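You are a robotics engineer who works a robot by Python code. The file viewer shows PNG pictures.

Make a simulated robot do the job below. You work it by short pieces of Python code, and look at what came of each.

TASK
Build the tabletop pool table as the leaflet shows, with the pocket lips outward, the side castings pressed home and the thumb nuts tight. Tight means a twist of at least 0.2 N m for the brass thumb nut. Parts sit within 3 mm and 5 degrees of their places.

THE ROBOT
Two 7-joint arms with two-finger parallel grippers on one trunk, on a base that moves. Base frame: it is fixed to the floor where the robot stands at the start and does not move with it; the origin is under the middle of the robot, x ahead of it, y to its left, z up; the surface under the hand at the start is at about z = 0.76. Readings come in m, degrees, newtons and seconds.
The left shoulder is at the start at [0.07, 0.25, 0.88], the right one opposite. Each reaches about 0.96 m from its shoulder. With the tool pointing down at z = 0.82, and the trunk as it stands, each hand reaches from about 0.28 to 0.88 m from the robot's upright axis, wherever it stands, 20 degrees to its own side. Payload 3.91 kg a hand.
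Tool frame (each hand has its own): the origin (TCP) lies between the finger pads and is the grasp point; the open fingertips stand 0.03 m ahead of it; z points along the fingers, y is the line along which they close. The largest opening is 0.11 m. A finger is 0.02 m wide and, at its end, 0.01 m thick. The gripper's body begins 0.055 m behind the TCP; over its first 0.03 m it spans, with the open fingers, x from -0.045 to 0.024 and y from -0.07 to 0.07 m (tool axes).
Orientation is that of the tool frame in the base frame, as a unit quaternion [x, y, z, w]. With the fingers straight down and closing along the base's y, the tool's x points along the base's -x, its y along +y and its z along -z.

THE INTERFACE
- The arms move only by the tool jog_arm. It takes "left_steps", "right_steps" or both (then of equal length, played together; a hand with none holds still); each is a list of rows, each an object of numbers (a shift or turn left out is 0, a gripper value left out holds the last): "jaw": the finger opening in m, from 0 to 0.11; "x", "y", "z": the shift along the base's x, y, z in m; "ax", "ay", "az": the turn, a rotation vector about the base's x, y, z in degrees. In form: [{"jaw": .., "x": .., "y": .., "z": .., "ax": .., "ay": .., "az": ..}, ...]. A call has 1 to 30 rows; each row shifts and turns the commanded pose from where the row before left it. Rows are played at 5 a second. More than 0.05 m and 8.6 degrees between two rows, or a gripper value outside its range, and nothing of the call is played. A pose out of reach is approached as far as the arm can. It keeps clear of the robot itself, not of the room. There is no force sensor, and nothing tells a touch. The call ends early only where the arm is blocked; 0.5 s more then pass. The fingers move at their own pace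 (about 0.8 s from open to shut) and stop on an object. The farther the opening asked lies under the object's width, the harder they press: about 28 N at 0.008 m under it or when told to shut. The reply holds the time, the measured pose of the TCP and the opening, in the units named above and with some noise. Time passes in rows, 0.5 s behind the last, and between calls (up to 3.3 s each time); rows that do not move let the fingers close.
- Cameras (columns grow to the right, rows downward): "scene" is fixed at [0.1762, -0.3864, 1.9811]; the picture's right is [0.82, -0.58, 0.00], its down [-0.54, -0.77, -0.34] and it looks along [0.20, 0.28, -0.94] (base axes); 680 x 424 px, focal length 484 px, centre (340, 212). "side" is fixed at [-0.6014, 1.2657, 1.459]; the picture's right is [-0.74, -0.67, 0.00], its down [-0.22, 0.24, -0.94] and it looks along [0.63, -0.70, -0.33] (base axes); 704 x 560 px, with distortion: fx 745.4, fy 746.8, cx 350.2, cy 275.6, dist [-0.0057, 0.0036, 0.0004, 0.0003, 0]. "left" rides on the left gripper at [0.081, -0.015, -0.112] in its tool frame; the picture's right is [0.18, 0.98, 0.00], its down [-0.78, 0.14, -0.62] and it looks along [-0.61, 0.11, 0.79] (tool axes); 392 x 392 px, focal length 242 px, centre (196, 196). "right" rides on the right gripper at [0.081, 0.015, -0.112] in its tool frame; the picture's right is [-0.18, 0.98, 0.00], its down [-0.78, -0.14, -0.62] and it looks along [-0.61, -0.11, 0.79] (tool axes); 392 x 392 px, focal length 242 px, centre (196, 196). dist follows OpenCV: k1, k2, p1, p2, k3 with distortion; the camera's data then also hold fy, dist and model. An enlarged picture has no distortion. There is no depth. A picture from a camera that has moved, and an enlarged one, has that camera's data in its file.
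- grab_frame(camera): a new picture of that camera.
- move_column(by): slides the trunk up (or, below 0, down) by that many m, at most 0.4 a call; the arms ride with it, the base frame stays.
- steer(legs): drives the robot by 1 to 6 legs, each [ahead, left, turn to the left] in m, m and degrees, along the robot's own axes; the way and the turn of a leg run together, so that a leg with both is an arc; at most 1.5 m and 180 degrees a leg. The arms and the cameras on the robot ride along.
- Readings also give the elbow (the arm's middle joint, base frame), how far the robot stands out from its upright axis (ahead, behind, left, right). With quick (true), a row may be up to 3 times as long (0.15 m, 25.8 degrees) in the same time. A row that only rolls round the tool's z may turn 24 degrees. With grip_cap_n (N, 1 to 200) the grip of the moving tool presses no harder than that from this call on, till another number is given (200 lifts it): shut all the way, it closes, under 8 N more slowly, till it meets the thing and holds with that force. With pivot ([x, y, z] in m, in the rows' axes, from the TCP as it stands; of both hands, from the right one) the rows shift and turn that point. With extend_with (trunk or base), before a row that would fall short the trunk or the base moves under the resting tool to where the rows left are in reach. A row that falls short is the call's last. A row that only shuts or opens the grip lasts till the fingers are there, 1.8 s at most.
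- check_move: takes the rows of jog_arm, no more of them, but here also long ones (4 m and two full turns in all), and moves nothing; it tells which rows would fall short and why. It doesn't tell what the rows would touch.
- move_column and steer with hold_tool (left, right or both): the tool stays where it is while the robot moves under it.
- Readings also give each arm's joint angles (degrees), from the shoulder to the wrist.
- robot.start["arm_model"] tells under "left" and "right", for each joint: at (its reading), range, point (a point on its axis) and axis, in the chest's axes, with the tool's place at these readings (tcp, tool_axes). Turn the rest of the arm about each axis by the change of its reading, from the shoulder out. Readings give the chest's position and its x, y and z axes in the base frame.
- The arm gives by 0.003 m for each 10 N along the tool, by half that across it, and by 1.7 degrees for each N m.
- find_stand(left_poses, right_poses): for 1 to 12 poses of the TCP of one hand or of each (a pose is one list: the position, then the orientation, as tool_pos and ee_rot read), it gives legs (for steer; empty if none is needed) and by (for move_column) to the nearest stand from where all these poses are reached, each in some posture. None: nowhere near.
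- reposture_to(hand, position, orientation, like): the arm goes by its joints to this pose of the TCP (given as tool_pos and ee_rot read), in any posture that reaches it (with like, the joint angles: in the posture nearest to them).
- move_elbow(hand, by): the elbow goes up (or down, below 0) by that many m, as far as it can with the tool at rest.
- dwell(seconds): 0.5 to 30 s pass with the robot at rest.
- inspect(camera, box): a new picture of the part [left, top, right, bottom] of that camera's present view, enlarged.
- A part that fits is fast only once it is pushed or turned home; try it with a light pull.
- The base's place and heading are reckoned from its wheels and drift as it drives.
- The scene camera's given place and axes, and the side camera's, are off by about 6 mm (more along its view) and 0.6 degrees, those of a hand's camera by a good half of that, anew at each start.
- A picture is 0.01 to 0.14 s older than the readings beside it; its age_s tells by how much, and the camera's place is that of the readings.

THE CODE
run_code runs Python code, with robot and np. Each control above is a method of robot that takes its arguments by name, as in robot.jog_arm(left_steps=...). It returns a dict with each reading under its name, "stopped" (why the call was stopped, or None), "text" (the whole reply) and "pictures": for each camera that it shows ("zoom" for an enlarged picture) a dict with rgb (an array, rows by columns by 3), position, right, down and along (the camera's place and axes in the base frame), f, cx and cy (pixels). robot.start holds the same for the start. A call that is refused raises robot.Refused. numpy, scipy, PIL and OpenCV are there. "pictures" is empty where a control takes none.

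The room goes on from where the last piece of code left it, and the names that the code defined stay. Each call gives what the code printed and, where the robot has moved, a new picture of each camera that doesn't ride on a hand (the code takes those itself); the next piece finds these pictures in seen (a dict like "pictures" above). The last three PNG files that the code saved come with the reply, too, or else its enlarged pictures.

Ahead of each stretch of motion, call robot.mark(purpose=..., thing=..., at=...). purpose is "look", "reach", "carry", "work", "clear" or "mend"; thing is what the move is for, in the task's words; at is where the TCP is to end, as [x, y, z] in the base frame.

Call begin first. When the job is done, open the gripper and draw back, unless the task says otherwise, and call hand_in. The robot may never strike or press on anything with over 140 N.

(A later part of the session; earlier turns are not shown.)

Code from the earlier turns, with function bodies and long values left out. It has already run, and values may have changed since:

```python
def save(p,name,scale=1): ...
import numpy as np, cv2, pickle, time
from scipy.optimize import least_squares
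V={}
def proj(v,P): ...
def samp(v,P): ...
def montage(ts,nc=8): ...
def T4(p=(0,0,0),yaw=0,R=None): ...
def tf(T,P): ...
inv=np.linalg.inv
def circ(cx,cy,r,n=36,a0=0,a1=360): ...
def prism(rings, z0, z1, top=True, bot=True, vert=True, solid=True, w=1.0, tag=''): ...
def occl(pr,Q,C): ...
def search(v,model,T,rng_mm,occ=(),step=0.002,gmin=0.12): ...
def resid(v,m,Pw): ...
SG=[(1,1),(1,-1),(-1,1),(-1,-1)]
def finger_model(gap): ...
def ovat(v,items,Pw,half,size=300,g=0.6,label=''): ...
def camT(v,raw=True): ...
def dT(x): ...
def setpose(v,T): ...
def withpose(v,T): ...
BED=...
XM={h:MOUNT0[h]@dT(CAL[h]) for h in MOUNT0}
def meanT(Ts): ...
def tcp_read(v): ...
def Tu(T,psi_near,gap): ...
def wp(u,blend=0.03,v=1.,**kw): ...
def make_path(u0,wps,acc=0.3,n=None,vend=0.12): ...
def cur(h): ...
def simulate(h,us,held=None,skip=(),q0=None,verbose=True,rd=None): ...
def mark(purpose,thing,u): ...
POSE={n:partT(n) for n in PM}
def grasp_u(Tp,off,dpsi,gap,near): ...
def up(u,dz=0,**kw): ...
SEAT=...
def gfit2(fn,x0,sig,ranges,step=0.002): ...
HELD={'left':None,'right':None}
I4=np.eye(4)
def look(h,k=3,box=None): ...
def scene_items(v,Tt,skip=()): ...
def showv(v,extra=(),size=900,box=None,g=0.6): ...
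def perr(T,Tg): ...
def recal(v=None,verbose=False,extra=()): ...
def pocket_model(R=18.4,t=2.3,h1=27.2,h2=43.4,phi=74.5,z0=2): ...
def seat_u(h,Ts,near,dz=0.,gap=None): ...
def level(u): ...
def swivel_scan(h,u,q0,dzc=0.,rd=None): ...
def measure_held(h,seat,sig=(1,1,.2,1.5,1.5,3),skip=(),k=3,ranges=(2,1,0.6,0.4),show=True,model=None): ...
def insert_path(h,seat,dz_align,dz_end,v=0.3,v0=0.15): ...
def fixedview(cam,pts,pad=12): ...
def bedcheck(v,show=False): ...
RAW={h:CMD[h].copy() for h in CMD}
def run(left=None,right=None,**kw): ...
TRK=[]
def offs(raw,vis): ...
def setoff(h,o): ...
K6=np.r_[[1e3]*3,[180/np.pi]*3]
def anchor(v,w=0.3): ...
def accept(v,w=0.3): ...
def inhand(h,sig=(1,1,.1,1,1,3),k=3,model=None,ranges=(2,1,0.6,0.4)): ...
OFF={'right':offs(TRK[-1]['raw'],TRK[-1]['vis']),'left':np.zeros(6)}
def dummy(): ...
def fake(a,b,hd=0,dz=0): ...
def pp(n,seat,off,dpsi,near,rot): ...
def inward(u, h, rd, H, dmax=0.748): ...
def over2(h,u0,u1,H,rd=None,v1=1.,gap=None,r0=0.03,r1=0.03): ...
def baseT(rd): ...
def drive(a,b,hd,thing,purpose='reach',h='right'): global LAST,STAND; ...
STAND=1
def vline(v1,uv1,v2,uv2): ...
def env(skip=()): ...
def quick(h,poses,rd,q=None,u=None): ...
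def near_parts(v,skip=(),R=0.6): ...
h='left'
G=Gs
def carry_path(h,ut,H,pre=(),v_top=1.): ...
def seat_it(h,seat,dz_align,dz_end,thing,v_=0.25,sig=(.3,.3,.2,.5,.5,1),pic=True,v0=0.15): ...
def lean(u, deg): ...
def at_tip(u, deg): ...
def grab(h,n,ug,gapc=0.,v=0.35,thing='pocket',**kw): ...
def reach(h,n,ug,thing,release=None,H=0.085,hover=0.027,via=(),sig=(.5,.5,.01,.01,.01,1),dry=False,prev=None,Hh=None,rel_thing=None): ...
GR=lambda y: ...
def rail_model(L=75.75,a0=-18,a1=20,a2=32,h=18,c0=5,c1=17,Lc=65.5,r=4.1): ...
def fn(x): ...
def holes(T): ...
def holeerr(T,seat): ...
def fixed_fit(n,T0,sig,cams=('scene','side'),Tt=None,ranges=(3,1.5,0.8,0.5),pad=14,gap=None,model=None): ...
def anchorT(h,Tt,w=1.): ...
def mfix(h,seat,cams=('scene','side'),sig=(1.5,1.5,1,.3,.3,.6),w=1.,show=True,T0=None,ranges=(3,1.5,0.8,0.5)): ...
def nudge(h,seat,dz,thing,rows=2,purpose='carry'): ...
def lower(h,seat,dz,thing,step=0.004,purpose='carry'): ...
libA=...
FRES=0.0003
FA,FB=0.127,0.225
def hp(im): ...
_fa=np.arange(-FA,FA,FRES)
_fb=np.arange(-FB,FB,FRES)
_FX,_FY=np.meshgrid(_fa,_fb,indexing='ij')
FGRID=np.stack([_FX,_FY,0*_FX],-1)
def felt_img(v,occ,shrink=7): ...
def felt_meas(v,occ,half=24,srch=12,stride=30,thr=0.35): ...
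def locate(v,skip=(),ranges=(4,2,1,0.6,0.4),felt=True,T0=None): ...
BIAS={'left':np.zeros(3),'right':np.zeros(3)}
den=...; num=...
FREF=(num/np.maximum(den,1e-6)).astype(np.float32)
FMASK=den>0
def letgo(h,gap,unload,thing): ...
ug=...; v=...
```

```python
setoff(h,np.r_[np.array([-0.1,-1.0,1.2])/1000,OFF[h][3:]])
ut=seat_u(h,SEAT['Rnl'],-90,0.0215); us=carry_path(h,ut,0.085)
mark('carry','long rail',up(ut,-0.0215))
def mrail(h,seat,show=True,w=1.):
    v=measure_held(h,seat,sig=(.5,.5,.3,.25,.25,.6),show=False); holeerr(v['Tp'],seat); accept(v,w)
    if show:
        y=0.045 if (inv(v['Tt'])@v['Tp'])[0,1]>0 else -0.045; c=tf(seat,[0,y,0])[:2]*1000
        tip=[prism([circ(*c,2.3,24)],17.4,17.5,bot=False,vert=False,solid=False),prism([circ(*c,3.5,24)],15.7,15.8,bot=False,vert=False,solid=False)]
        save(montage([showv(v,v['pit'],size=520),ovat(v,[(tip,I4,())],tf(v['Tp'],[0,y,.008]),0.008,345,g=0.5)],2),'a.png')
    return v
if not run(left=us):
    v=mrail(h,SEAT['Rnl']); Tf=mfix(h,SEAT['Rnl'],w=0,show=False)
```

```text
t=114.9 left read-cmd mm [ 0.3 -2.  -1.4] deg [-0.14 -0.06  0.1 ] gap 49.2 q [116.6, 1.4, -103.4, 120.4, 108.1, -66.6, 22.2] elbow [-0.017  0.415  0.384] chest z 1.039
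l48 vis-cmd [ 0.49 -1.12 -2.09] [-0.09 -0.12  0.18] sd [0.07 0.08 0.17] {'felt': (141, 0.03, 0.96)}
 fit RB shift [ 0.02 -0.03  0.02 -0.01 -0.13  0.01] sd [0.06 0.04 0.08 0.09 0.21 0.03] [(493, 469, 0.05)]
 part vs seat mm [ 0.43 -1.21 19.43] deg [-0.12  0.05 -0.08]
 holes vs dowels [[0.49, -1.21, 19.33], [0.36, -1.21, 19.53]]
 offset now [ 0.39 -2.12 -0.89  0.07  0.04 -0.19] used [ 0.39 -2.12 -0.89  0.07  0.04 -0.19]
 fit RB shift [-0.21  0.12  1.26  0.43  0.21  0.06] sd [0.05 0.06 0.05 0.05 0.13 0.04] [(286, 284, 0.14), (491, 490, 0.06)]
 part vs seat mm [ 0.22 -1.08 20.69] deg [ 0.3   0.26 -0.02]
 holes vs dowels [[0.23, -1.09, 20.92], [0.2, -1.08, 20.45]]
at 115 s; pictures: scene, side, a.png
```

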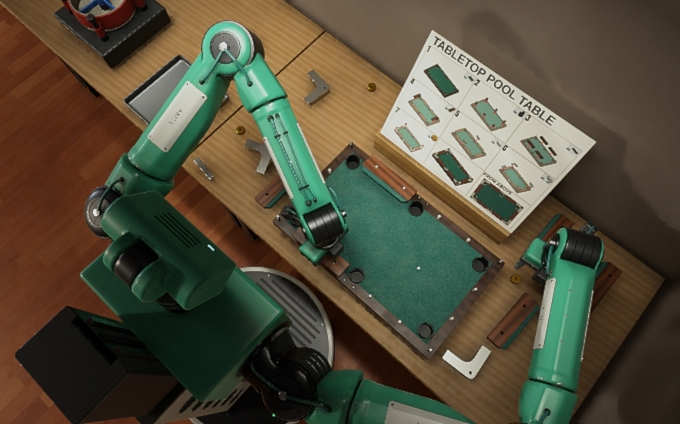

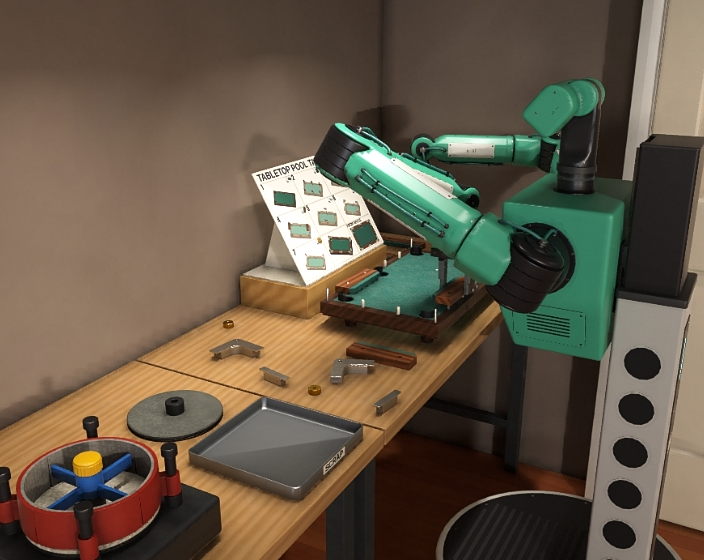

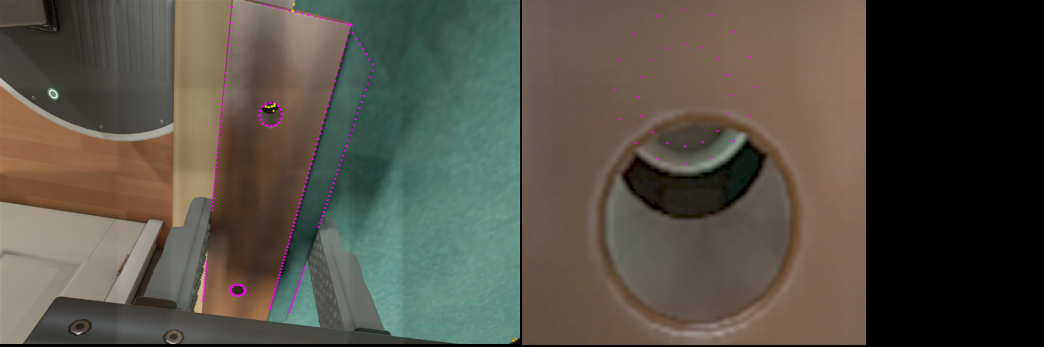

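```python
def set_rail(h,seat,thing,cams=('scene','side'),Tf=None):
    # small correction to the dowel tips, check, then down and a light press
    for i in range(3):
        nudge(h,seat,0.0190,thing); 
        if cams: Tf=mfix(h,seat,cams,w=1 if i else 0.7,show=False)
        else: Tf=mrail(h,seat,w=1 if i else 0.7)['Tp']
        e=np.abs(holes(Tf)-holes(seat))[:,:2].max()
        if e<0.85: break
    else: print('not aligned'); return None
    u0=cur(h); u1=seat_u(h,seat,u0[3],0); zs=u1[2]+np.array([0.0165,0.0135,0.010,0.006,0.002,-0.001,-0.0035])
    mark('carry',thing,u1); s=run(**{h:np.array([up(u1,z=z) for z in zs])})
    return s
Tm=meanT([Tf,v['Tp']]); Tm[2,3]=Tf[2,3]; anchorT(h,Tm@inv(HELD[h][1]))
set_rail(h,SEAT['Rnl'],'long rail'); Tf=mfix(h,SEAT['Rnl'],w=0,T0=SEAT['Rnl'],ranges=(6,3,1.5,.8,.5),sig=(1.5,1.5,4,1,1,.6))
```

```text
offset now [ 0.35 -2.18  0.32  0.28  0.15 -0.16]
t=115.5 left read-cmd mm [-0.8 -0.7 -0.7] deg [-0.13 -0.06 -0.03] gap 49.2 q [116.5, 1.5, -103.6, 120.6, 107.9, -66.4, 22.3] elbow [-0.019  0.416  0.384] chest z 1.039
 fit RB shift [-0.46  0.01 -0.1   0.34  0.24  0.1 ] sd [0.05 0.07 0.06 0.05 0.13 0.04] [(288, 283, 0.16), (487, 487, 0.06)]
 part vs seat mm [-0.46  0.01 18.9 ] deg [0.34 0.24 0.1 ]
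 holes vs dowels [[-0.54, 0.01, 19.17], [-0.39, 0.01, 18.63]]
 offset now [ 0.04 -2.35  0.12  0.63  0.39 -0.06]
t=117.1 left read-cmd mm [-1.5 -0.9  4.6] deg [-0.04 -0.42 -0.31] gap 49.2 q [115.0, 0.7, -105.5, 120.9, 104.9, -64.9, 23.7] elbow [-0.012  0.412  0.375] chest z 1.040
 fit RB shift [-0.42 -0.12 -0.36 -0.21  0.16 -0.17] sd [0.06 0.08 0.06 0.06 0.17 0.04] [(254, 245, 0.13), (453, 448, 0.08)]
 part vs seat mm [-0.42 -0.12 -0.36] deg [-0.21  0.16 -0.17]
 holes vs dowels [[-0.29, -0.12, -0.53], [-0.55, -0.12, -0.2]]
at 117 s; pictures: scene, side, a.png
```

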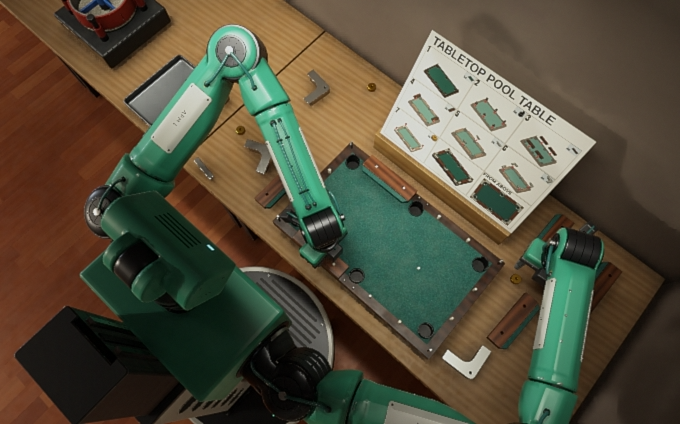

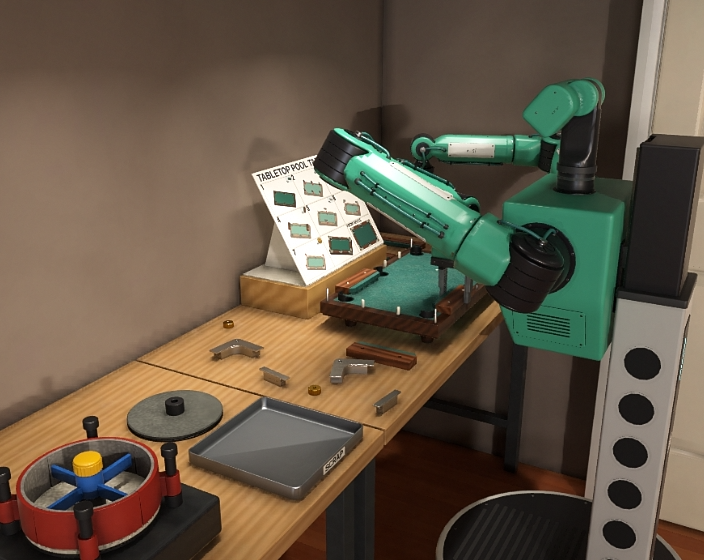

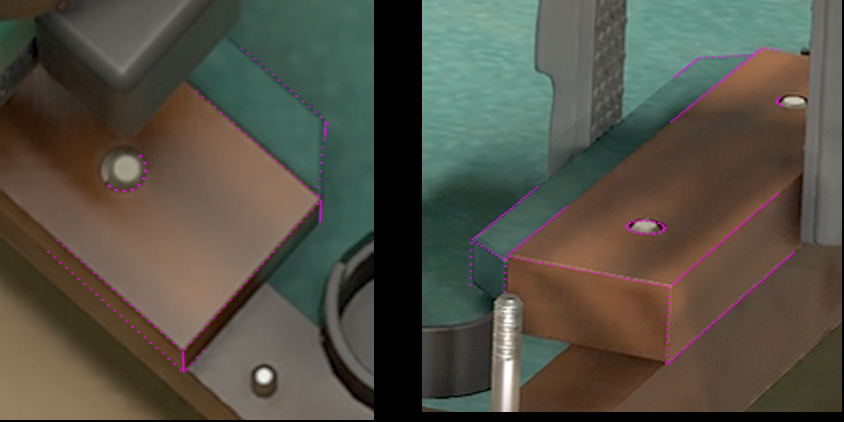

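```python
POSE['RB']=T4([-.1323,.1022,-0.0002],0); HELD[h]=None
letgo(h,0.062,0.003,'long rail')
u0=cur(h); uw=np.array([0.01,0.18,0.095,-10,0,0,0.066]); p=make_path(u0,[wp(u0,0.03,0.8,z=0.08),wp(uw,0)]); simulate(h,p,skip=['RB'])
mark('reach','end rail',uw); run(left=p)
h='right'; ug=grasp_u(POSE['RE'],GR(30),90,.066,-180)
p=reach(h,'RE',ug,'long rail',dry=True); dummy()
```

```text
t=117.9 left read-cmd mm [-1.2 -0.6 -1.3] deg [-0.04 -0.24 -0.17] gap 62.4 q [114.9, 0.7, -105.5, 120.9, 105.0, -64.9, 23.7] elbow [-0.012  0.411  0.373] chest z 1.040
left 14 rows; ikerr 0.0000 q_end [ 125.   16. -116.  112.  118.  -66.   72.] margin [ 45.  24.  31.  24.  46.  46. 100.] elbow [-0.053  0.516  0.428]
   close: ['finger-bed 6@0.0']
t=121.2 left read-cmd mm [-1.9 -1.9 -0.4] deg [ 0.01  0.47 -0.57] gap 65.1 q [125.8, 15.6, -115.9, 112.9, 117.9, -65.7, 73.5] elbow [-0.055  0.514  0.43 ] chest z 1.040
right 11 rows; ikerr 0.0000 q_end [  98.   46. -112.   59.  -77.   79.   12.] margin [ 56.  69.  35.  54.  84.  25. 154.] elbow [-0.088 -0.351  0.244]
   close: ['cam-wall 16@7.5', 'fore-leaflet 40@10.5']
at 121 s; pictures: scene, side, z.png
```

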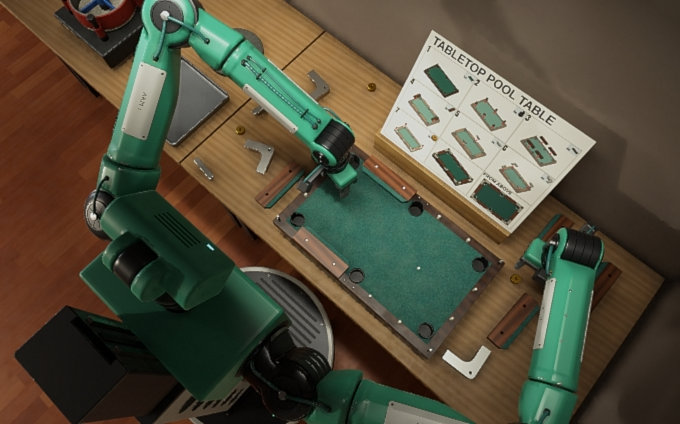

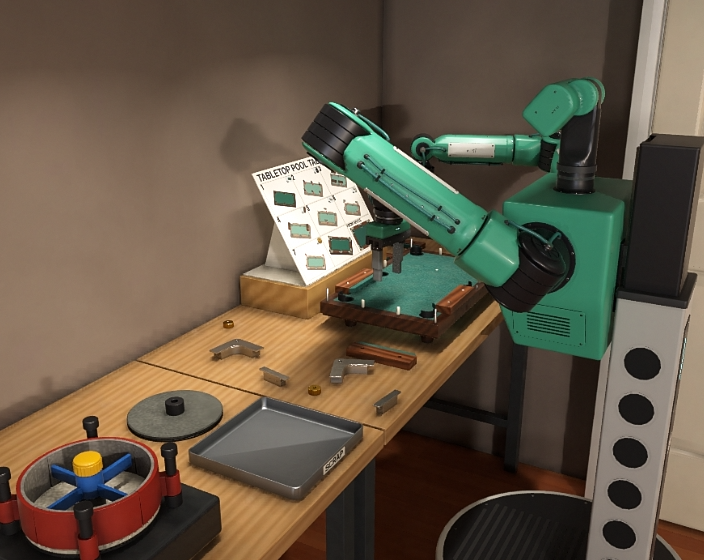

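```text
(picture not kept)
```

```python
v=reach(h,'RE',ug,'long rail',Hh=0.06)
if v:
    ug=grasp_u(POSE['RE'],GR(30),90,.066,-180); grab(h,'RE',ug,gapc=0.040,thing='long rail')
    v=inhand(h,sig=(1,1,.1,.2,.2,1)); save(showv(v,v['pit'],size=560),'a.png')
    u0=cur(h); ut=seat_u(h,SEAT['Rfr'],-90,0.022)
    us=carry_path(h,ut,0.085,pre=[wp(u0,0.03,0.7,x=u0[0]-0.01,z=0.045),wp(u0,0.06,x=0.14,y=-0.29,z=0.088,psi=-165)]); Q_,EL=simulate(h,us,held=HELD[h])
```

```text
right 10 rows; ikerr 0.0000 q_end [  98.   46. -112.   59.  -77.   79.   12.] margin [ 56.  69.  35.  54.  84.  25. 154.] elbow [-0.088 -0.351  0.244]
   close: ['cam-wall 16@7.5', 'fore-leaflet 40@9.5']
t=123.5 right read-cmd mm [-1.5  0.8  1.3] deg [-0.09 -0.18  0.36] gap 65.2 q [99.1, 46.5, -112.3, 60.4, -76.9, 79.7, 12.5] elbow [-0.094 -0.351  0.249] chest z 1.038
r49 vis-cmd [0.59 1.96 0.39] [ 0.1  -0.16  0.42] sd [0.1  0.11 0.12] {'RE': (277, 0.05), 'RF': (24, 0.21)}
 offset now [-4.55 -0.4   0.08 -0.15  0.71 -0.48] used [-4.72 -0.99 -0.04 -0.11  0.59 -0.51]
 fit RE shift [-0.    0.02  0.   -0.   -0.   -0.01] sd [0.02 0.03 0.01 0.01 0.01 0.03] [(528, 527, 0.05)]
t=125.1 right read-cmd mm [-2.2 -2.  -0.4] deg [-0.21 -0.03 -0.24] gap 49.6 q [96.6, 46.7, -112.2, 60.5, -77.5, 76.7, 12.5] elbow [-0.093 -0.349  0.234] chest z 1.037
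r50 vis-cmd [-1.91 -2.19 -0.  ] [-0.11 -0.03 -0.29] sd [2. 2. 2.] {}
 fit RE shift [-2.33  1.43  0.02 -0.24  0.08 -0.18] sd [0.05 0.04 0.07 0.1  0.18 0.03] [(422, 414, 0.08)]
 offset now [-6.63 -3.18 -0.04 -0.14  0.29 -0.62] used [-5.87 -2.3  -0.04 -0.13  0.41 -0.58]
 in hand mm [30.28  7.03 33.14] tilt [ 0.06 -0.05]
right 19 rows; ikerr 0.0000 q_end [ 108.   54. -108.  104.  -81.   85.  -43.] margin [ 57.  69.  35.  40.  83.  26. 129.] elbow [-0.139 -0.39   0.277]
   close: ['held-leaflet -0@8.5', 'held-table 3@0.0', 'held-dowel1-10 4@18.5', 'held-dowel1-11 4@18.5', 'finger-table 6@0.0', 'cam-wall 18@0.0', 'fore-leaflet 38@0.0']
at 125 s; pictures: scene, side, a.png
```

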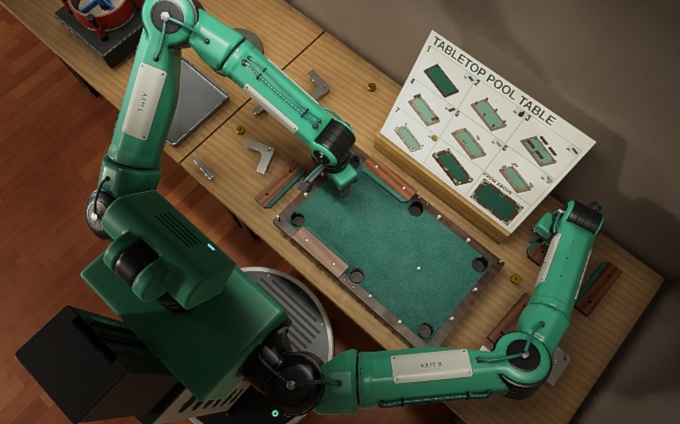

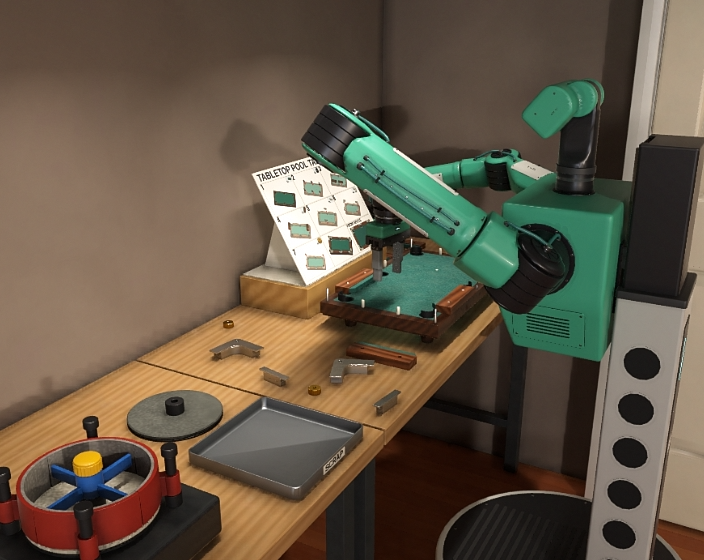

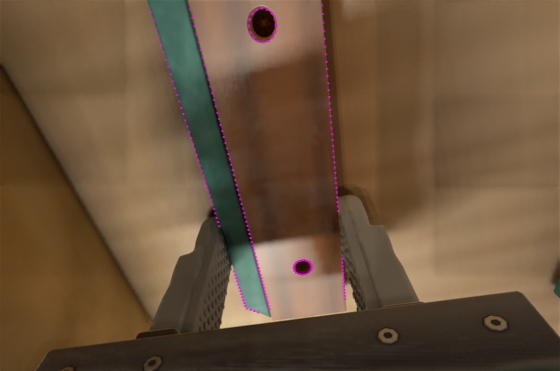

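```python
setoff(h,np.r_[np.array([-4.7,-0.9,0.0])/1000,OFF[h][3:]]); BIAS['right']=np.array([.0018,.0016,0])
def anchor(v,w=0.3):
    h=v['cam']; o=offs(RAW[h],v['Tt'])
    if v['sdp'][:2].max()>0.0008: w=0
    setoff(h,OFF[h]+w*(o-OFF[h])); print(' offset now',(o*K6).round(2),'w',w)
    if w: BIAS[h]=0.5*BIAS[h]+0.5*(v['Tt'][:3,3]-(G@tcp_read(v))[:3,3]); TRK.append(dict(k=v['key'],h=h,raw=RAW[h].copy(),vis=v['Tt'].copy(),rd=v['rd'],stand=STAND))
u0=cur(h); ut=seat_u(h,SEAT['Rfr'],-90,0.022)
us=carry_path(h,ut,0.085,pre=[wp(u0,0.03,0.7,x=u0[0]-0.01,z=0.045),wp(u0,0.05,x=0.09,y=-0.285,z=0.09,psi=-170)]); Q_,EL=simulate(h,us,held=HELD[h]); dummy()
```

```text
right 21 rows; ikerr 0.0000 q_end [ 108.   54. -108.  104.  -81.   84.  -43.] margin [ 54.  69.  35.  40.  83.  24. 129.] elbow [-0.139 -0.39   0.278]
   close: ['held-table 3@0.0', 'held-dowel1-10 4@20.5', 'held-dowel1-11 4@20.5', 'finger-table 6@0.0', 'cam-wall 17@0.0', 'body-leaflet 25@4.0', 'fore-leaflet 36@0.0']
at 125 s; pictures: z.png
```

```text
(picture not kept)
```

```python
mark('carry','long rail',up(ut,-0.022))
if not run(right=us):
    v=mrail(h,SEAT['Rfr']); Tf=mfix(h,SEAT['Rfr'],w=0,show=False)
```

```text
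t=129.8 right read-cmd mm [-1.4 -2.   0.5] deg [-0.04  0.04  0.01] gap 49.6 q [108.1, 54.9, -108.0, 104.5, -80.8, 84.5, -42.6] elbow [-0.143 -0.391  0.278] chest z 1.038
r51 vis-cmd [-0.41 -0.06  0.58] [-0.04  0.16  0.14] sd [0.11 0.08 0.2 ] {'bed': (46, 0.12), 'felt': (71, 0.02, 0.99)}
 fit RE shift [-0.03 -0.08 -0.05  0.03  0.   -0.05] sd [0.06 0.06 0.1  0.12 0.22 0.03] [(422, 418, 0.06)]
 part vs seat mm [-0.44  0.12 22.6 ] deg [ 0.14  0.14 -0.09]
 holes vs dowels [[-0.51, 0.12, 22.49], [-0.37, 0.12, 22.71]]
 offset now [-5.11 -0.96  0.58 -0.24  0.   -0.62] w 1.0
 fit RE shift [ 0.08 -0.4  -0.04  0.01  0.13  0.4 ] sd [0.17 0.1  0.3  0.25 0.23 0.15] [(321, 320, 0.1), (84, 81, 0.11)]
 part vs seat mm [-0.52  0.52 22.56] deg [0.13 0.01 0.31]
 holes vs dowels [[-0.27, 0.52, 22.46], [-0.77, 0.52, 22.66]]
at 130 s; pictures: scene, side, a.png
```

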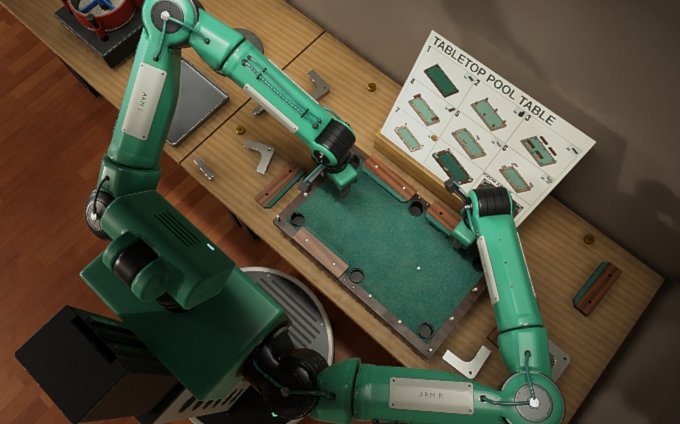

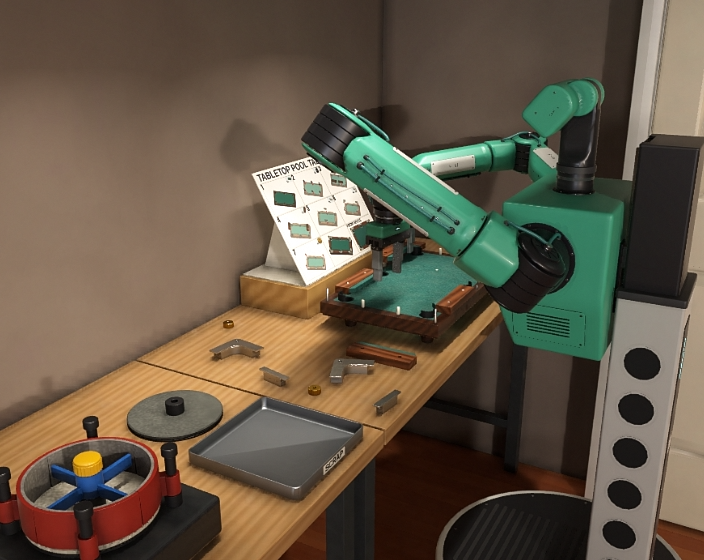

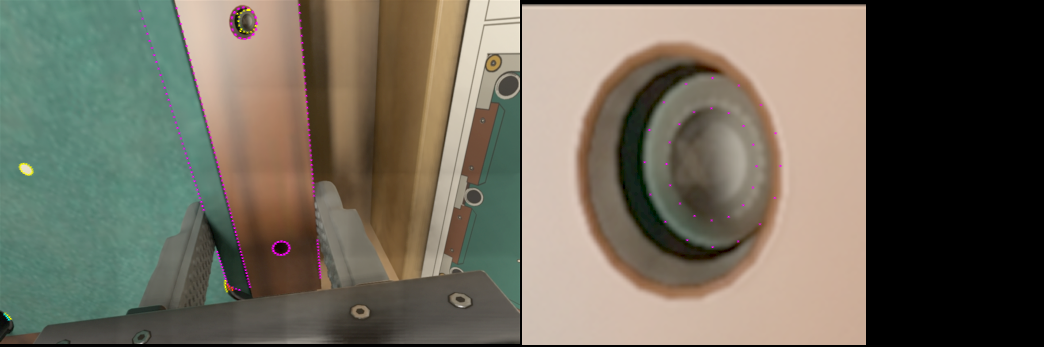

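```python
import inspect as _i
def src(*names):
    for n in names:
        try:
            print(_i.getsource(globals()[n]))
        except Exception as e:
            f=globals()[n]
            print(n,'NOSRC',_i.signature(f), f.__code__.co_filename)
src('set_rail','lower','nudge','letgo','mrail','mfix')
print(HELD, cur('right'), cur('left'))
dummy()
```

```text
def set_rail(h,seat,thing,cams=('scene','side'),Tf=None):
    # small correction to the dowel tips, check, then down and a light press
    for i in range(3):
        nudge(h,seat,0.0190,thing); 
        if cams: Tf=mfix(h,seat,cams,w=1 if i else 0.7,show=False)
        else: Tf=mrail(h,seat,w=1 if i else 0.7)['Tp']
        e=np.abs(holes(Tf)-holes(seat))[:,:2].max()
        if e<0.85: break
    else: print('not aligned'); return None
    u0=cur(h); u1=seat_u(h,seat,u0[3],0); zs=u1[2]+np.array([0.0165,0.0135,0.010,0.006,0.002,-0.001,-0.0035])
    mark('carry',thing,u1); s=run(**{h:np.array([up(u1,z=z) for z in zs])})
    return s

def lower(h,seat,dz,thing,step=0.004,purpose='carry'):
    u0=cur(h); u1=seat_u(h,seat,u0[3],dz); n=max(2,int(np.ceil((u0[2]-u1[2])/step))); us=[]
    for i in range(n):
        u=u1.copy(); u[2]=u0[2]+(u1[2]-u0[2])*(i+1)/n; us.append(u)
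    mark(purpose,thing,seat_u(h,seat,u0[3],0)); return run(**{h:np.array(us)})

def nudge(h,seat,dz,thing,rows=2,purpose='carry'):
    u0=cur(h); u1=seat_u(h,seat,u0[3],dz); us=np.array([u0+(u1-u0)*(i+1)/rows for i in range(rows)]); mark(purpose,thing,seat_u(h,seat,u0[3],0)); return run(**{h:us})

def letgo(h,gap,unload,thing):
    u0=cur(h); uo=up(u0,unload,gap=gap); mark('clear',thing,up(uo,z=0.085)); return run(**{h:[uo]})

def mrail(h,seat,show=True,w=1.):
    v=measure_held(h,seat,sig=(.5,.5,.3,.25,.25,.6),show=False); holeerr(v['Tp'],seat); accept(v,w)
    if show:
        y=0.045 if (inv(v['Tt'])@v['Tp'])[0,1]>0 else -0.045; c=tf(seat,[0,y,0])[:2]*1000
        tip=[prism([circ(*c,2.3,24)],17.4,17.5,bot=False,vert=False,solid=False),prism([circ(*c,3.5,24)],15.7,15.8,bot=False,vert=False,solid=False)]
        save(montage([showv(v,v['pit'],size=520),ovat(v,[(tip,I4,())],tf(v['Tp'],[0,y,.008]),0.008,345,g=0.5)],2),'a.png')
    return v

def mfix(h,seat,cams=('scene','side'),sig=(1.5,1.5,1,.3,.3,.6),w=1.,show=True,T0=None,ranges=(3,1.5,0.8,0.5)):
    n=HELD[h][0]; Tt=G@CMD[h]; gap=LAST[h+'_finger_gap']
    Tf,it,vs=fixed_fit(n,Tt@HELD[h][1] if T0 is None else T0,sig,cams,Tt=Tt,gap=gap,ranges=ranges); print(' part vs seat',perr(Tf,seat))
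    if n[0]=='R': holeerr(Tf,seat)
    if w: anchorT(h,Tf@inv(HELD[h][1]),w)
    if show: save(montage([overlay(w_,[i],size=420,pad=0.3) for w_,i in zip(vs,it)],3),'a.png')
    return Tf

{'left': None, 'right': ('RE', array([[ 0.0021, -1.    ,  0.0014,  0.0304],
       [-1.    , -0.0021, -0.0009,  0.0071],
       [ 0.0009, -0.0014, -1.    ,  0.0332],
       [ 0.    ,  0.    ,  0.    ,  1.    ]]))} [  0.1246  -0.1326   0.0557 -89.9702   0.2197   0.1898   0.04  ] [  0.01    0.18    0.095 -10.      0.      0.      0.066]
at 130 s; pictures: z.png
```

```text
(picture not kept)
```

View /workdir/runs/start0

```text
505M	/workdir/runs/start0
276K	/workdir/runs/start0/a.png
540K	/workdir/runs/start0/b.png
232K	/workdir/runs/start0/c.png
532K	/workdir/runs/start0/left.png
4.0K	/workdir/runs/start0/lib0.py
8.0K	/workdir/runs/start0/lib1.py
8.0K	/workdir/runs/start0/lib2.py
4.0K	/workdir/runs/start0/lib3.py
4.0K	/workdir/runs/start0/lib4.py
4.0K	/workdir/runs/start0/lib5.py
4.0K	/workdir/runs/start0/lib6.py
8.0K	/workdir/runs/start0/lib7.py
4.0K	/workdir/runs/start0/lib8.py
8.0K	/workdir/runs/start0/lib9.py
4.0K	/workdir/runs/start0/libA.py
4.0K	/workdir/runs/start0/now.json
198M	/workdir/runs/start0/pics
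4.0K	/workdir/runs/start0/pics/000_left.json
200K	/workdir/runs/start0/pics/000_left.png
4.0K	/workdir/runs/start0/pics/000_right.json
200K	/workdir/runs/start0/pics/000_right.png
4.0K	/workdir/runs/start0/pics/000_scene.json
428K	/workdir/runs/start0/pics/000_scene.png
4.0K	/workdir/runs/start0/pics/000_side.json
528K	/workdir/runs/start0/pics/000_side.png
4.0K	/workdir/runs/start0/pics/001_scene.json
428K	/workdir/runs/start0/pics/001_scene.png
4.0K	/workdir/runs/start0/pics/001_side.json
528K	/workdir/runs/start0/pics/001_side.png
4.0K	/workdir/runs/start0/pics/002_zoom.json
384K	/workdir/runs/start0/pics/002_zoom.png
4.0K	/workdir/runs/start0/pics/003_left.json
204K	/workdir/runs/start0/pics/003_left.png
4.0K	/workdir/runs/start0/pics/004_right.json
200K	/workdir/runs/start0/pics/004_right.png
4.0K	/workdir/runs/start0/pics/005_zoom.json
372K	/workdir/runs/start0/pics/005_zoom.png
4.0K	/workdir/runs/start0/pics/006_zoom.json
400K	/workdir/runs/start0/pics/006_zoom.png
4.0K	/workdir/runs/start0/pics/007_zoom.json
388K	/workdir/runs/start0/pics/007_zoom.png
4.0K	/workdir/runs/start0/pics/008_zoom.json
344K	/workdir/runs/start0/pics/008_zoom.png
4.0K	/workdir/runs/start0/pics/009_zoom.json
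348K	/workdir/runs/start0/pics/009_zoom.png
4.0K	/workdir/runs/start0/pics/010_zoom.json
336K	/workdir/runs/start0/pics/010_zoom.png
4.0K	/workdir/runs/start0/pics/011_zoom.json
324K	/workdir/runs/start0/pics/011_zoom.png
4.0K	/workdir/runs/start0/pics/012_zoom.json
320K	/workdir/runs/start0/pics/012_zoom.png
4.0K	/workdir/runs/start0/pics/013_zoom.json
516K	/workdir/runs/start0/pics/013_zoom.png
4.0K	/workdir/runs/start0/pics/014_zoom.json
380K	/workdir/runs/start0/pics/014_zoom.png
4.0K	/workdir/runs/start0/pics/015_zoom.json
356K	/workdir/runs/start0/pics/015_zoom.png
4.0K	/workdir/runs/start0/pics/016_zoom.json
460K	/workdir/runs/start0/pics/016_zoom.png
4.0K	/workdir/runs/start0/pics/017_zoom.json
192K	/workdir/runs/start0/pics/017_zoom.png
4.0K	/workdir/runs/start0/pics/018_zoom.json
164K	/workdir/runs/start0/pics/018_zoom.png
4.0K	/workdir/runs/start0/pics/019_zoom.json
188K	/workdir/runs/start0/pics/019_zoom.png
4.0K	/workdir/runs/start0/pics/020_zoom.json
324K	/workdir/runs/start0/pics/020_zoom.png
4.0K	/workdir/runs/start0/pics/021_zoom.json
308K	/workdir/runs/start0/pics/021_zoom.png
4.0K	/workdir/runs/start0/pics/022_zoom.json
324K	/workdir/runs/start0/pics/022_zoom.png
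4.0K	/workdir/runs/start0/pics/023_zoom.json
288K	/workdir/runs/start0/pics/023_zoom.png
4.0K	/workdir/runs/start0/pics/024_zoom.json
260K	/workdir/runs/start0/pics/024_zoom.png
4.0K	/workdir/runs/start0/pics/025_zoom.json
324K	/workdir/runs/start0/pics/025_zoom.png
4.0K	/workdir/runs/start0/pics/026_zoom.json
328K	/workdir/runs/start0/pics/026_zoom.png
4.0K	/workdir/runs/start0/pics/027_zoom.json
360K	/workdir/runs/start0/pics/027_zoom.png
4.0K	/workdir/runs/start0/pics/028_zoom.json
360K	/workdir/runs/start0/pics/028_zoom.png
4.0K	/workdir/runs/start0/pics/029_zoom.json
264K	/workdir/runs/start0/pics/029_zoom.png
4.0K	/workdir/runs/start0/pics/030_zoom.json
324K	/workdir/runs/start0/pics/030_zoom.png
4.0K	/workdir/runs/start0/pics/031_zoom.json
324K	/workdir/runs/start0/pics/031_zoom.png
4.0K	/workdir/runs/start0/pics/032_zoom.json
356K	/workdir/runs/start0/pics/032_zoom.png
4.0K	/workdir/runs/start0/pics/033_zoom.json
388K	/workdir/runs/start0/pics/033_zoom.png
4.0K	/workdir/runs/start0/pics/034_zoom.json
272K	/workdir/runs/start0/pics/034_zoom.png
4.0K	/workdir/runs/start0/pics/035_zoom.json
324K	/workdir/runs/start0/pics/035_zoom.png
4.0K	/workdir/runs/start0/pics/036_zoom.json
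312K	/workdir/runs/start0/pics/036_zoom.png
4.0K	/workdir/runs/start0/pics/037_zoom.json
316K	/workdir/runs/start0/pics/037_zoom.png
4.0K	/workdir/runs/start0/pics/038_zoom.json
344K	/workdir/runs/start0/pics/038_zoom.png
4.0K	/workdir/runs/start0/pics/039_zoom.json
272K	/workdir/runs/start0/pics/039_zoom.png
4.0K	/workdir/runs/start0/pics/040_zoom.json
304K	/workdir/runs/start0/pics/040_zoom.png
4.0K	/workdir/runs/start0/pics/041_zoom.json
328K	/workdir/runs/start0/pics/041_zoom.png
4.0K	/workdir/runs/start0/pics/042_zoom.json
320K	/workdir/runs/start0/pics/042_zoom.png
4.0K	/workdir/runs/start0/pics/043_zoom.json
304K	/workdir/runs/start0/pics/043_zoom.png
4.0K	/workdir/runs/start0/pics/044_zoom.json
288K	/workdir/runs/start0/pics/044_zoom.png
4.0K	/workdir/runs/start0/pics/045_zoom.json
324K	/workdir/runs/start0/pics/045_zoom.png
4.0K	/workdir/runs/start0/pics/046_zoom.json
328K	/workdir/runs/start0/pics/046_zoom.png
4.0K	/workdir/runs/start0/pics/047_zoom.json
316K	/workdir/runs/start0/pics/047_zoom.png
4.0K	/workdir/runs/start0/pics/048_zoom.json
296K	/workdir/runs/start0/pics/048_zoom.png
4.0K	/workdir/runs/start0/pics/049_zoom.json
272K	/workdir/runs/start0/pics/049_zoom.png
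4.0K	/workdir/runs/start0/pics/050_zoom.json
324K	/workdir/runs/start0/pics/050_zoom.png
4.0K	/workdir/runs/start0/pics/051_zoom.json
292K	/workdir/runs/start0/pics/051_zoom.png
4.0K	/workdir/runs/start0/pics/052_zoom.json
292K	/workdir/runs/start0/pics/052_zoom.png
4.0K	/workdir/runs/start0/pics/053_zoom.json
276K	/workdir/runs/start0/pics/053_zoom.png
4.0K	/workdir/runs/start0/pics/054_zoom.json
268K	/workdir/runs/start0/pics/054_zoom.png
4.0K	/workdir/runs/start0/pics/055_zoom.json
400K	/workdir/runs/start0/pics/055_zoom.png
4.0K	/workdir/runs/start0/pics/056_zoom.json
516K	/workdir/runs/start0/pics/056_zoom.png
4.0K	/workdir/runs/start0/pics/057_zoom.json
460K	/workdir/runs/start0/pics/057_zoom.png
4.0K	/workdir/runs/start0/pics/058_zoom.json
444K	/workdir/runs/start0/pics/058_zoom.png
4.0K	/workdir/runs/start0/pics/059_zoom.json
396K	/workdir/runs/start0/pics/059_zoom.png
4.0K	/workdir/runs/start0/pics/060_zoom.json
488K	/workdir/runs/start0/pics/060_zoom.png
4.0K	/workdir/runs/start0/pics/061_zoom.json
488K	/workdir/runs/start0/pics/061_zoom.png
4.0K	/workdir/runs/start0/pics/062_zoom.json
424K	/workdir/runs/start0/pics/062_zoom.png
4.0K	/workdir/runs/start0/pics/063_zoom.json
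436K	/workdir/runs/start0/pics/063_zoom.png
4.0K	/workdir/runs/start0/pics/064_zoom.json
476K	/workdir/runs/start0/pics/064_zoom.png
4.0K	/workdir/runs/start0/pics/065_zoom.json
484K	/workdir/runs/start0/pics/065_zoom.png
4.0K	/workdir/runs/start0/pics/066_zoom.json
440K	/workdir/runs/start0/pics/066_zoom.png
4.0K	/workdir/runs/start0/pics/067_zoom.json
444K	/workdir/runs/start0/pics/067_zoom.png
4.0K	/workdir/runs/start0/pics/068_zoom.json
448K	/workdir/runs/start0/pics/068_zoom.png
4.0K	/workdir/runs/start0/pics/069_zoom.json
440K	/workdir/runs/start0/pics/069_zoom.png
4.0K	/workdir/runs/start0/pics/070_zoom.json
452K	/workdir/runs/start0/pics/070_zoom.png
4.0K	/workdir/runs/start0/pics/071_zoom.json
168K	/workdir/runs/start0/pics/071_zoom.png
4.0K	/workdir/runs/start0/pics/072_zoom.json
168K	/workdir/runs/start0/pics/072_zoom.png
4.0K	/workdir/runs/start0/pics/073_zoom.json
168K	/workdir/runs/start0/pics/073_zoom.png
4.0K	/workdir/runs/start0/pics/074_zoom.json
160K	/workdir/runs/start0/pics/074_zoom.png
4.0K	/workdir/runs/start0/pics/075_zoom.json
152K	/workdir/runs/start0/pics/075_zoom.png
4.0K	/workdir/runs/start0/pics/076_zoom.json
168K	/workdir/runs/start0/pics/076_zoom.png
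4.0K	/workdir/runs/start0/pics/077_zoom.json
172K	/workdir/runs/start0/pics/077_zoom.png
< truncated lines 183-1498 >
4.0K	/workdir/runs/start0/pics/751_zoom.json
152K	/workdir/runs/start0/pics/751_zoom.png
4.0K	/workdir/runs/start0/pics/752_zoom.json
172K	/workdir/runs/start0/pics/752_zoom.png
4.0K	/workdir/runs/start0/pics/753_zoom.json
164K	/workdir/runs/start0/pics/753_zoom.png
4.0K	/workdir/runs/start0/pics/754_zoom.json
160K	/workdir/runs/start0/pics/754_zoom.png
4.0K	/workdir/runs/start0/pics/755_zoom.json
160K	/workdir/runs/start0/pics/755_zoom.png
4.0K	/workdir/runs/start0/pics/757_zoom.json
152K	/workdir/runs/start0/pics/757_zoom.png
4.0K	/workdir/runs/start0/pics/758_zoom.json
148K	/workdir/runs/start0/pics/758_zoom.png
4.0K	/workdir/runs/start0/pics/759_zoom.json
152K	/workdir/runs/start0/pics/759_zoom.png
4.0K	/workdir/runs/start0/pics/760_zoom.json
144K	/workdir/runs/start0/pics/760_zoom.png
4.0K	/workdir/runs/start0/pics/761_zoom.json
156K	/workdir/runs/start0/pics/761_zoom.png
4.0K	/workdir/runs/start0/pics/762_zoom.json
148K	/workdir/runs/start0/pics/762_zoom.png
4.0K	/workdir/runs/start0/pics/763_zoom.json
156K	/workdir/runs/start0/pics/763_zoom.png
4.0K	/workdir/runs/start0/pics/764_zoom.json
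152K	/workdir/runs/start0/pics/764_zoom.png
4.0K	/workdir/runs/start0/pics/765_zoom.json
164K	/workdir/runs/start0/pics/765_zoom.png
4.0K	/workdir/runs/start0/pics/766_zoom.json
160K	/workdir/runs/start0/pics/766_zoom.png
4.0K	/workdir/runs/start0/pics/767_zoom.json
160K	/workdir/runs/start0/pics/767_zoom.png
4.0K	/workdir/runs/start0/pics/768_zoom.json
156K	/workdir/runs/start0/pics/768_zoom.png
4.0K	/workdir/runs/start0/pics/769_scene.json
432K	/workdir/runs/start0/pics/769_scene.png
4.0K	/workdir/runs/start0/pics/769_side.json
512K	/workdir/runs/start0/pics/769_side.png
4.0K	/workdir/runs/start0/pics/771_zoom.json
160K	/workdir/runs/start0/pics/771_zoom.png
4.0K	/workdir/runs/start0/pics/772_zoom.json
152K	/workdir/runs/start0/pics/772_zoom.png
4.0K	/workdir/runs/start0/pics/773_zoom.json
156K	/workdir/runs/start0/pics/773_zoom.png
4.0K	/workdir/runs/start0/pics/774_zoom.json
144K	/workdir/runs/start0/pics/774_zoom.png
4.0K	/workdir/runs/start0/pics/775_zoom.json
160K	/workdir/runs/start0/pics/775_zoom.png
4.0K	/workdir/runs/start0/pics/776_zoom.json
156K	/workdir/runs/start0/pics/776_zoom.png
4.0K	/workdir/runs/start0/pics/777_zoom.json
156K	/workdir/runs/start0/pics/777_zoom.png
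4.0K	/workdir/runs/start0/pics/778_zoom.json
148K	/workdir/runs/start0/pics/778_zoom.png
4.0K	/workdir/runs/start0/pics/779_zoom.json
160K	/workdir/runs/start0/pics/779_zoom.png
4.0K	/workdir/runs/start0/pics/780_zoom.json
168K	/workdir/runs/start0/pics/780_zoom.png
4.0K	/workdir/runs/start0/pics/781_zoom.json
160K	/workdir/runs/start0/pics/781_zoom.png
4.0K	/workdir/runs/start0/pics/782_zoom.json
156K	/workdir/runs/start0/pics/782_zoom.png
4.0K	/workdir/runs/start0/pics/783_zoom.json
344K	/workdir/runs/start0/pics/783_zoom.png
4.0K	/workdir/runs/start0/pics/784_zoom.json
340K	/workdir/runs/start0/pics/784_zoom.png
4.0K	/workdir/runs/start0/pics/785_zoom.json
468K	/workdir/runs/start0/pics/785_zoom.png
4.0K	/workdir/runs/start0/pics/786_scene.json
436K	/workdir/runs/start0/pics/786_scene.png
4.0K	/workdir/runs/start0/pics/786_side.json
528K	/workdir/runs/start0/pics/786_side.png
4.0K	/workdir/runs/start0/pics/788_zoom.json
344K	/workdir/runs/start0/pics/788_zoom.png
4.0K	/workdir/runs/start0/pics/789_zoom.json
340K	/workdir/runs/start0/pics/789_zoom.png
4.0K	/workdir/runs/start0/pics/790_zoom.json
468K	/workdir/runs/start0/pics/790_zoom.png
4.0K	/workdir/runs/start0/pics/792_zoom.json
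344K	/workdir/runs/start0/pics/792_zoom.png
4.0K	/workdir/runs/start0/pics/793_zoom.json
340K	/workdir/runs/start0/pics/793_zoom.png
4.0K	/workdir/runs/start0/pics/794_zoom.json
464K	/workdir/runs/start0/pics/794_zoom.png
4.0K	/workdir/runs/start0/pics/795_scene.json
432K	/workdir/runs/start0/pics/795_scene.png
4.0K	/workdir/runs/start0/pics/795_side.json
524K	/workdir/runs/start0/pics/795_side.png
4.0K	/workdir/runs/start0/pics/798_scene.json
436K	/workdir/runs/start0/pics/798_scene.png
4.0K	/workdir/runs/start0/pics/798_side.json
528K	/workdir/runs/start0/pics/798_side.png
4.0K	/workdir/runs/start0/pics/800_zoom.json
144K	/workdir/runs/start0/pics/800_zoom.png
4.0K	/workdir/runs/start0/pics/801_zoom.json
148K	/workdir/runs/start0/pics/801_zoom.png
4.0K	/workdir/runs/start0/pics/802_zoom.json
148K	/workdir/runs/start0/pics/802_zoom.png
4.0K	/workdir/runs/start0/pics/803_zoom.json
140K	/workdir/runs/start0/pics/803_zoom.png
4.0K	/workdir/runs/start0/pics/804_zoom.json
144K	/workdir/runs/start0/pics/804_zoom.png
4.0K	/workdir/runs/start0/pics/805_zoom.json
152K	/workdir/runs/start0/pics/805_zoom.png
4.0K	/workdir/runs/start0/pics/806_zoom.json
156K	/workdir/runs/start0/pics/806_zoom.png
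4.0K	/workdir/runs/start0/pics/807_zoom.json
144K	/workdir/runs/start0/pics/807_zoom.png
4.0K	/workdir/runs/start0/pics/808_zoom.json
156K	/workdir/runs/start0/pics/808_zoom.png
4.0K	/workdir/runs/start0/pics/809_zoom.json
156K	/workdir/runs/start0/pics/809_zoom.png
4.0K	/workdir/runs/start0/pics/810_zoom.json
156K	/workdir/runs/start0/pics/810_zoom.png
4.0K	/workdir/runs/start0/pics/811_zoom.json
152K	/workdir/runs/start0/pics/811_zoom.png
4.0K	/workdir/runs/start0/pics/813_zoom.json
144K	/workdir/runs/start0/pics/813_zoom.png
4.0K	/workdir/runs/start0/pics/814_zoom.json
152K	/workdir/runs/start0/pics/814_zoom.png
4.0K	/workdir/runs/start0/pics/815_zoom.json
148K	/workdir/runs/start0/pics/815_zoom.png
4.0K	/workdir/runs/start0/pics/816_zoom.json
144K	/workdir/runs/start0/pics/816_zoom.png
4.0K	/workdir/runs/start0/pics/817_zoom.json
144K	/workdir/runs/start0/pics/817_zoom.png
4.0K	/workdir/runs/start0/pics/818_zoom.json
152K	/workdir/runs/start0/pics/818_zoom.png
4.0K	/workdir/runs/start0/pics/819_zoom.json
152K	/workdir/runs/start0/pics/819_zoom.png
4.0K	/workdir/runs/start0/pics/820_zoom.json
144K	/workdir/runs/start0/pics/820_zoom.png
4.0K	/workdir/runs/start0/pics/821_zoom.json
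148K	/workdir/runs/start0/pics/821_zoom.png
4.0K	/workdir/runs/start0/pics/822_zoom.json
156K	/workdir/runs/start0/pics/822_zoom.png
4.0K	/workdir/runs/start0/pics/823_zoom.json
160K	/workdir/runs/start0/pics/823_zoom.png
4.0K	/workdir/runs/start0/pics/824_zoom.json
152K	/workdir/runs/start0/pics/824_zoom.png
4.0K	/workdir/runs/start0/pics/825_scene.json
436K	/workdir/runs/start0/pics/825_scene.png
4.0K	/workdir/runs/start0/pics/825_side.json
528K	/workdir/runs/start0/pics/825_side.png
4.0K	/workdir/runs/start0/pics/827_zoom.json
148K	/workdir/runs/start0/pics/827_zoom.png
4.0K	/workdir/runs/start0/pics/828_zoom.json
152K	/workdir/runs/start0/pics/828_zoom.png
4.0K	/workdir/runs/start0/pics/829_zoom.json
148K	/workdir/runs/start0/pics/829_zoom.png
4.0K	/workdir/runs/start0/pics/830_zoom.json
164K	/workdir/runs/start0/pics/830_zoom.png
4.0K	/workdir/runs/start0/pics/831_zoom.json
152K	/workdir/runs/start0/pics/831_zoom.png
4.0K	/workdir/runs/start0/pics/832_zoom.json
152K	/workdir/runs/start0/pics/832_zoom.png
4.0K	/workdir/runs/start0/pics/833_zoom.json
148K	/workdir/runs/start0/pics/833_zoom.png
4.0K	/workdir/runs/start0/pics/834_zoom.json
160K	/workdir/runs/start0/pics/834_zoom.png
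4.0K	/workdir/runs/start0/pics/835_zoom.json
156K	/workdir/runs/start0/pics/835_zoom.png
4.0K	/workdir/runs/start0/pics/836_zoom.json
160K	/workdir/runs/start0/pics/836_zoom.png
4.0K	/workdir/runs/start0/pics/837_zoom.json
160K	/workdir/runs/start0/pics/837_zoom.png
4.0K	/workdir/runs/start0/pics/838_zoom.json
164K	/workdir/runs/start0/pics/838_zoom.png
4.0K	/workdir/runs/start0/pics/839_zoom.json
344K	/workdir/runs/start0/pics/839_zoom.png
4.0K	/workdir/runs/start0/pics/840_zoom.json
328K	/workdir/runs/start0/pics/840_zoom.png
4.0K	/workdir/runs/start0/pics/841_zoom.json
528K	/workdir/runs/start0/pics/841_zoom.png
4.0K	/workdir/runs/start0/pics/842_scene.json
436K	/workdir/runs/start0/pics/842_scene.png
4.0K	/workdir/runs/start0/pics/842_side.json
528K	/workdir/runs/start0/pics/842_side.png
0	/workdir/runs/start0/printed.txt
532K	/workdir/runs/start0/right.png
216M	/workdir/runs/start0/state0.pkl
4.0K	/workdir/runs/start0/z.png
```

```python
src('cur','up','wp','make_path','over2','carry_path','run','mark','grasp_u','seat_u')
dummy()
```

```text
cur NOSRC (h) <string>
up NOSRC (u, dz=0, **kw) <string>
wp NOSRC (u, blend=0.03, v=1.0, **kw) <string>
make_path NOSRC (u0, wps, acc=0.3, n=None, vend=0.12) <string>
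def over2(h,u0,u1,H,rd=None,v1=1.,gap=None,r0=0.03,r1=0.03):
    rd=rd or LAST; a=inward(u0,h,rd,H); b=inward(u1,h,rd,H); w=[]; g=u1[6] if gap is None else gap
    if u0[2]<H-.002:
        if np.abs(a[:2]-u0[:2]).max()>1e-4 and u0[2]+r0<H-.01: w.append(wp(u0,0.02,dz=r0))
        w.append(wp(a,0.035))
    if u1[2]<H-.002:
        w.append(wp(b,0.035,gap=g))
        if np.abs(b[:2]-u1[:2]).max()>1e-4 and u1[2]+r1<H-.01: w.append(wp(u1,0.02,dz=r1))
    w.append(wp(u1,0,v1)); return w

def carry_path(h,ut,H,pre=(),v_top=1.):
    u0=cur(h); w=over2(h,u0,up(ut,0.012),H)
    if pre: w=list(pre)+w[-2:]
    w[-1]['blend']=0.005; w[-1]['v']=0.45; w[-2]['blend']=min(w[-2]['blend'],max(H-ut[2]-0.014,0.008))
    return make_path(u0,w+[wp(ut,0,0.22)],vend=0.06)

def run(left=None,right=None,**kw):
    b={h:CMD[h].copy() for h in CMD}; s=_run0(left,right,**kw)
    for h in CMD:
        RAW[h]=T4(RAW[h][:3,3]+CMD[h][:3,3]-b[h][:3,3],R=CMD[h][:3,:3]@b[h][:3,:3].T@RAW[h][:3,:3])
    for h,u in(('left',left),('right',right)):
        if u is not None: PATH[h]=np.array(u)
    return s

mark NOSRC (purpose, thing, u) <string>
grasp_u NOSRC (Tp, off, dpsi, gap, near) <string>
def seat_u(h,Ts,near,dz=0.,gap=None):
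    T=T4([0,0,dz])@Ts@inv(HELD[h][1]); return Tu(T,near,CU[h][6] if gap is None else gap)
at 130 s; pictures: z.png
```

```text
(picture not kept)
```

```python
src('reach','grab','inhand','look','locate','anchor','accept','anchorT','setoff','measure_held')
dummy()
```

```text
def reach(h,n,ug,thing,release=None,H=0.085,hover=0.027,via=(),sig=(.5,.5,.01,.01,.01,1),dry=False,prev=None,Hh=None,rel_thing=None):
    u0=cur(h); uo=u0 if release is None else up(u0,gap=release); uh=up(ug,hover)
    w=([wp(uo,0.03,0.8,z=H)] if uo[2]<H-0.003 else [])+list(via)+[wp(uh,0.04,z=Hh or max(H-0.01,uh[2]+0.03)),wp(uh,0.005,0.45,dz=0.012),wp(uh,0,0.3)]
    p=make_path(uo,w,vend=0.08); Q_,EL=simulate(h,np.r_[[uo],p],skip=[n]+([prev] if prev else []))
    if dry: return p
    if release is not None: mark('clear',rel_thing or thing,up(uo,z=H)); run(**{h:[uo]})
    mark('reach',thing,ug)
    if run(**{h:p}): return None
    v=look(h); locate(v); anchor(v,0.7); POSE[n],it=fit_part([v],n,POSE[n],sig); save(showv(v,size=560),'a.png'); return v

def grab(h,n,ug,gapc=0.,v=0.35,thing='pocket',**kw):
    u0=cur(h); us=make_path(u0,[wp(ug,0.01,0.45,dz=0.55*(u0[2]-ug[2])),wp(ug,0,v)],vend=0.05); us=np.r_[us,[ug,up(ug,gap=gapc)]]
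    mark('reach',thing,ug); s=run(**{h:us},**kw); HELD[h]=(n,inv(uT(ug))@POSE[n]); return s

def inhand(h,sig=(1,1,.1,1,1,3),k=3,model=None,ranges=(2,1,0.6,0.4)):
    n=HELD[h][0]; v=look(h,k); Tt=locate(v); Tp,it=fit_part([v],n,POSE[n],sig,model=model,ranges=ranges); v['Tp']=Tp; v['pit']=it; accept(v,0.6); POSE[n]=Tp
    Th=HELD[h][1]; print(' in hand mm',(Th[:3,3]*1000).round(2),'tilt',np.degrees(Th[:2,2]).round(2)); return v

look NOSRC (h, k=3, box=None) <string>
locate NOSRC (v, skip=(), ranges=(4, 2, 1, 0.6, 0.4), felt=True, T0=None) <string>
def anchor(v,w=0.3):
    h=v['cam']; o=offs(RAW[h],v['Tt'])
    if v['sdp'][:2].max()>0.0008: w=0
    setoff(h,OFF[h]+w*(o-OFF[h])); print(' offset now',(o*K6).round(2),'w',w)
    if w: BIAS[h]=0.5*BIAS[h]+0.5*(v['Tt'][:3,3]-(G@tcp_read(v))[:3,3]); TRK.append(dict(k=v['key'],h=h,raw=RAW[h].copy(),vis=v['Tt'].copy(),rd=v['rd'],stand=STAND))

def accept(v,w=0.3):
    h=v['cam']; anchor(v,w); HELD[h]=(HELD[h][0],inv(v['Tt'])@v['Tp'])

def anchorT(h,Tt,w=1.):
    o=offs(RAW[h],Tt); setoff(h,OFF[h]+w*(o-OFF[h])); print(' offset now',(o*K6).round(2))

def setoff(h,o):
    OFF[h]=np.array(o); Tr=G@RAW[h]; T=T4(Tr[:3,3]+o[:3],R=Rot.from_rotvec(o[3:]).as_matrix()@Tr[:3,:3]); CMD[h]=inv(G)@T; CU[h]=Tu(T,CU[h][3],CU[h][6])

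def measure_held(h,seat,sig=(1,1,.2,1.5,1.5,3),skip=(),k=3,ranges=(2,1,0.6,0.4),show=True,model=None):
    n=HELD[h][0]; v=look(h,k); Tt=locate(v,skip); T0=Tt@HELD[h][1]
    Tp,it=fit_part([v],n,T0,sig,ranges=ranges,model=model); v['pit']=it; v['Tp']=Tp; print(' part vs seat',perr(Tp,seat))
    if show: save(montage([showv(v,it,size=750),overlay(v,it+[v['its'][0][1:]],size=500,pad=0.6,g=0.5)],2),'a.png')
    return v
at 130 s; pictures: z.png
```

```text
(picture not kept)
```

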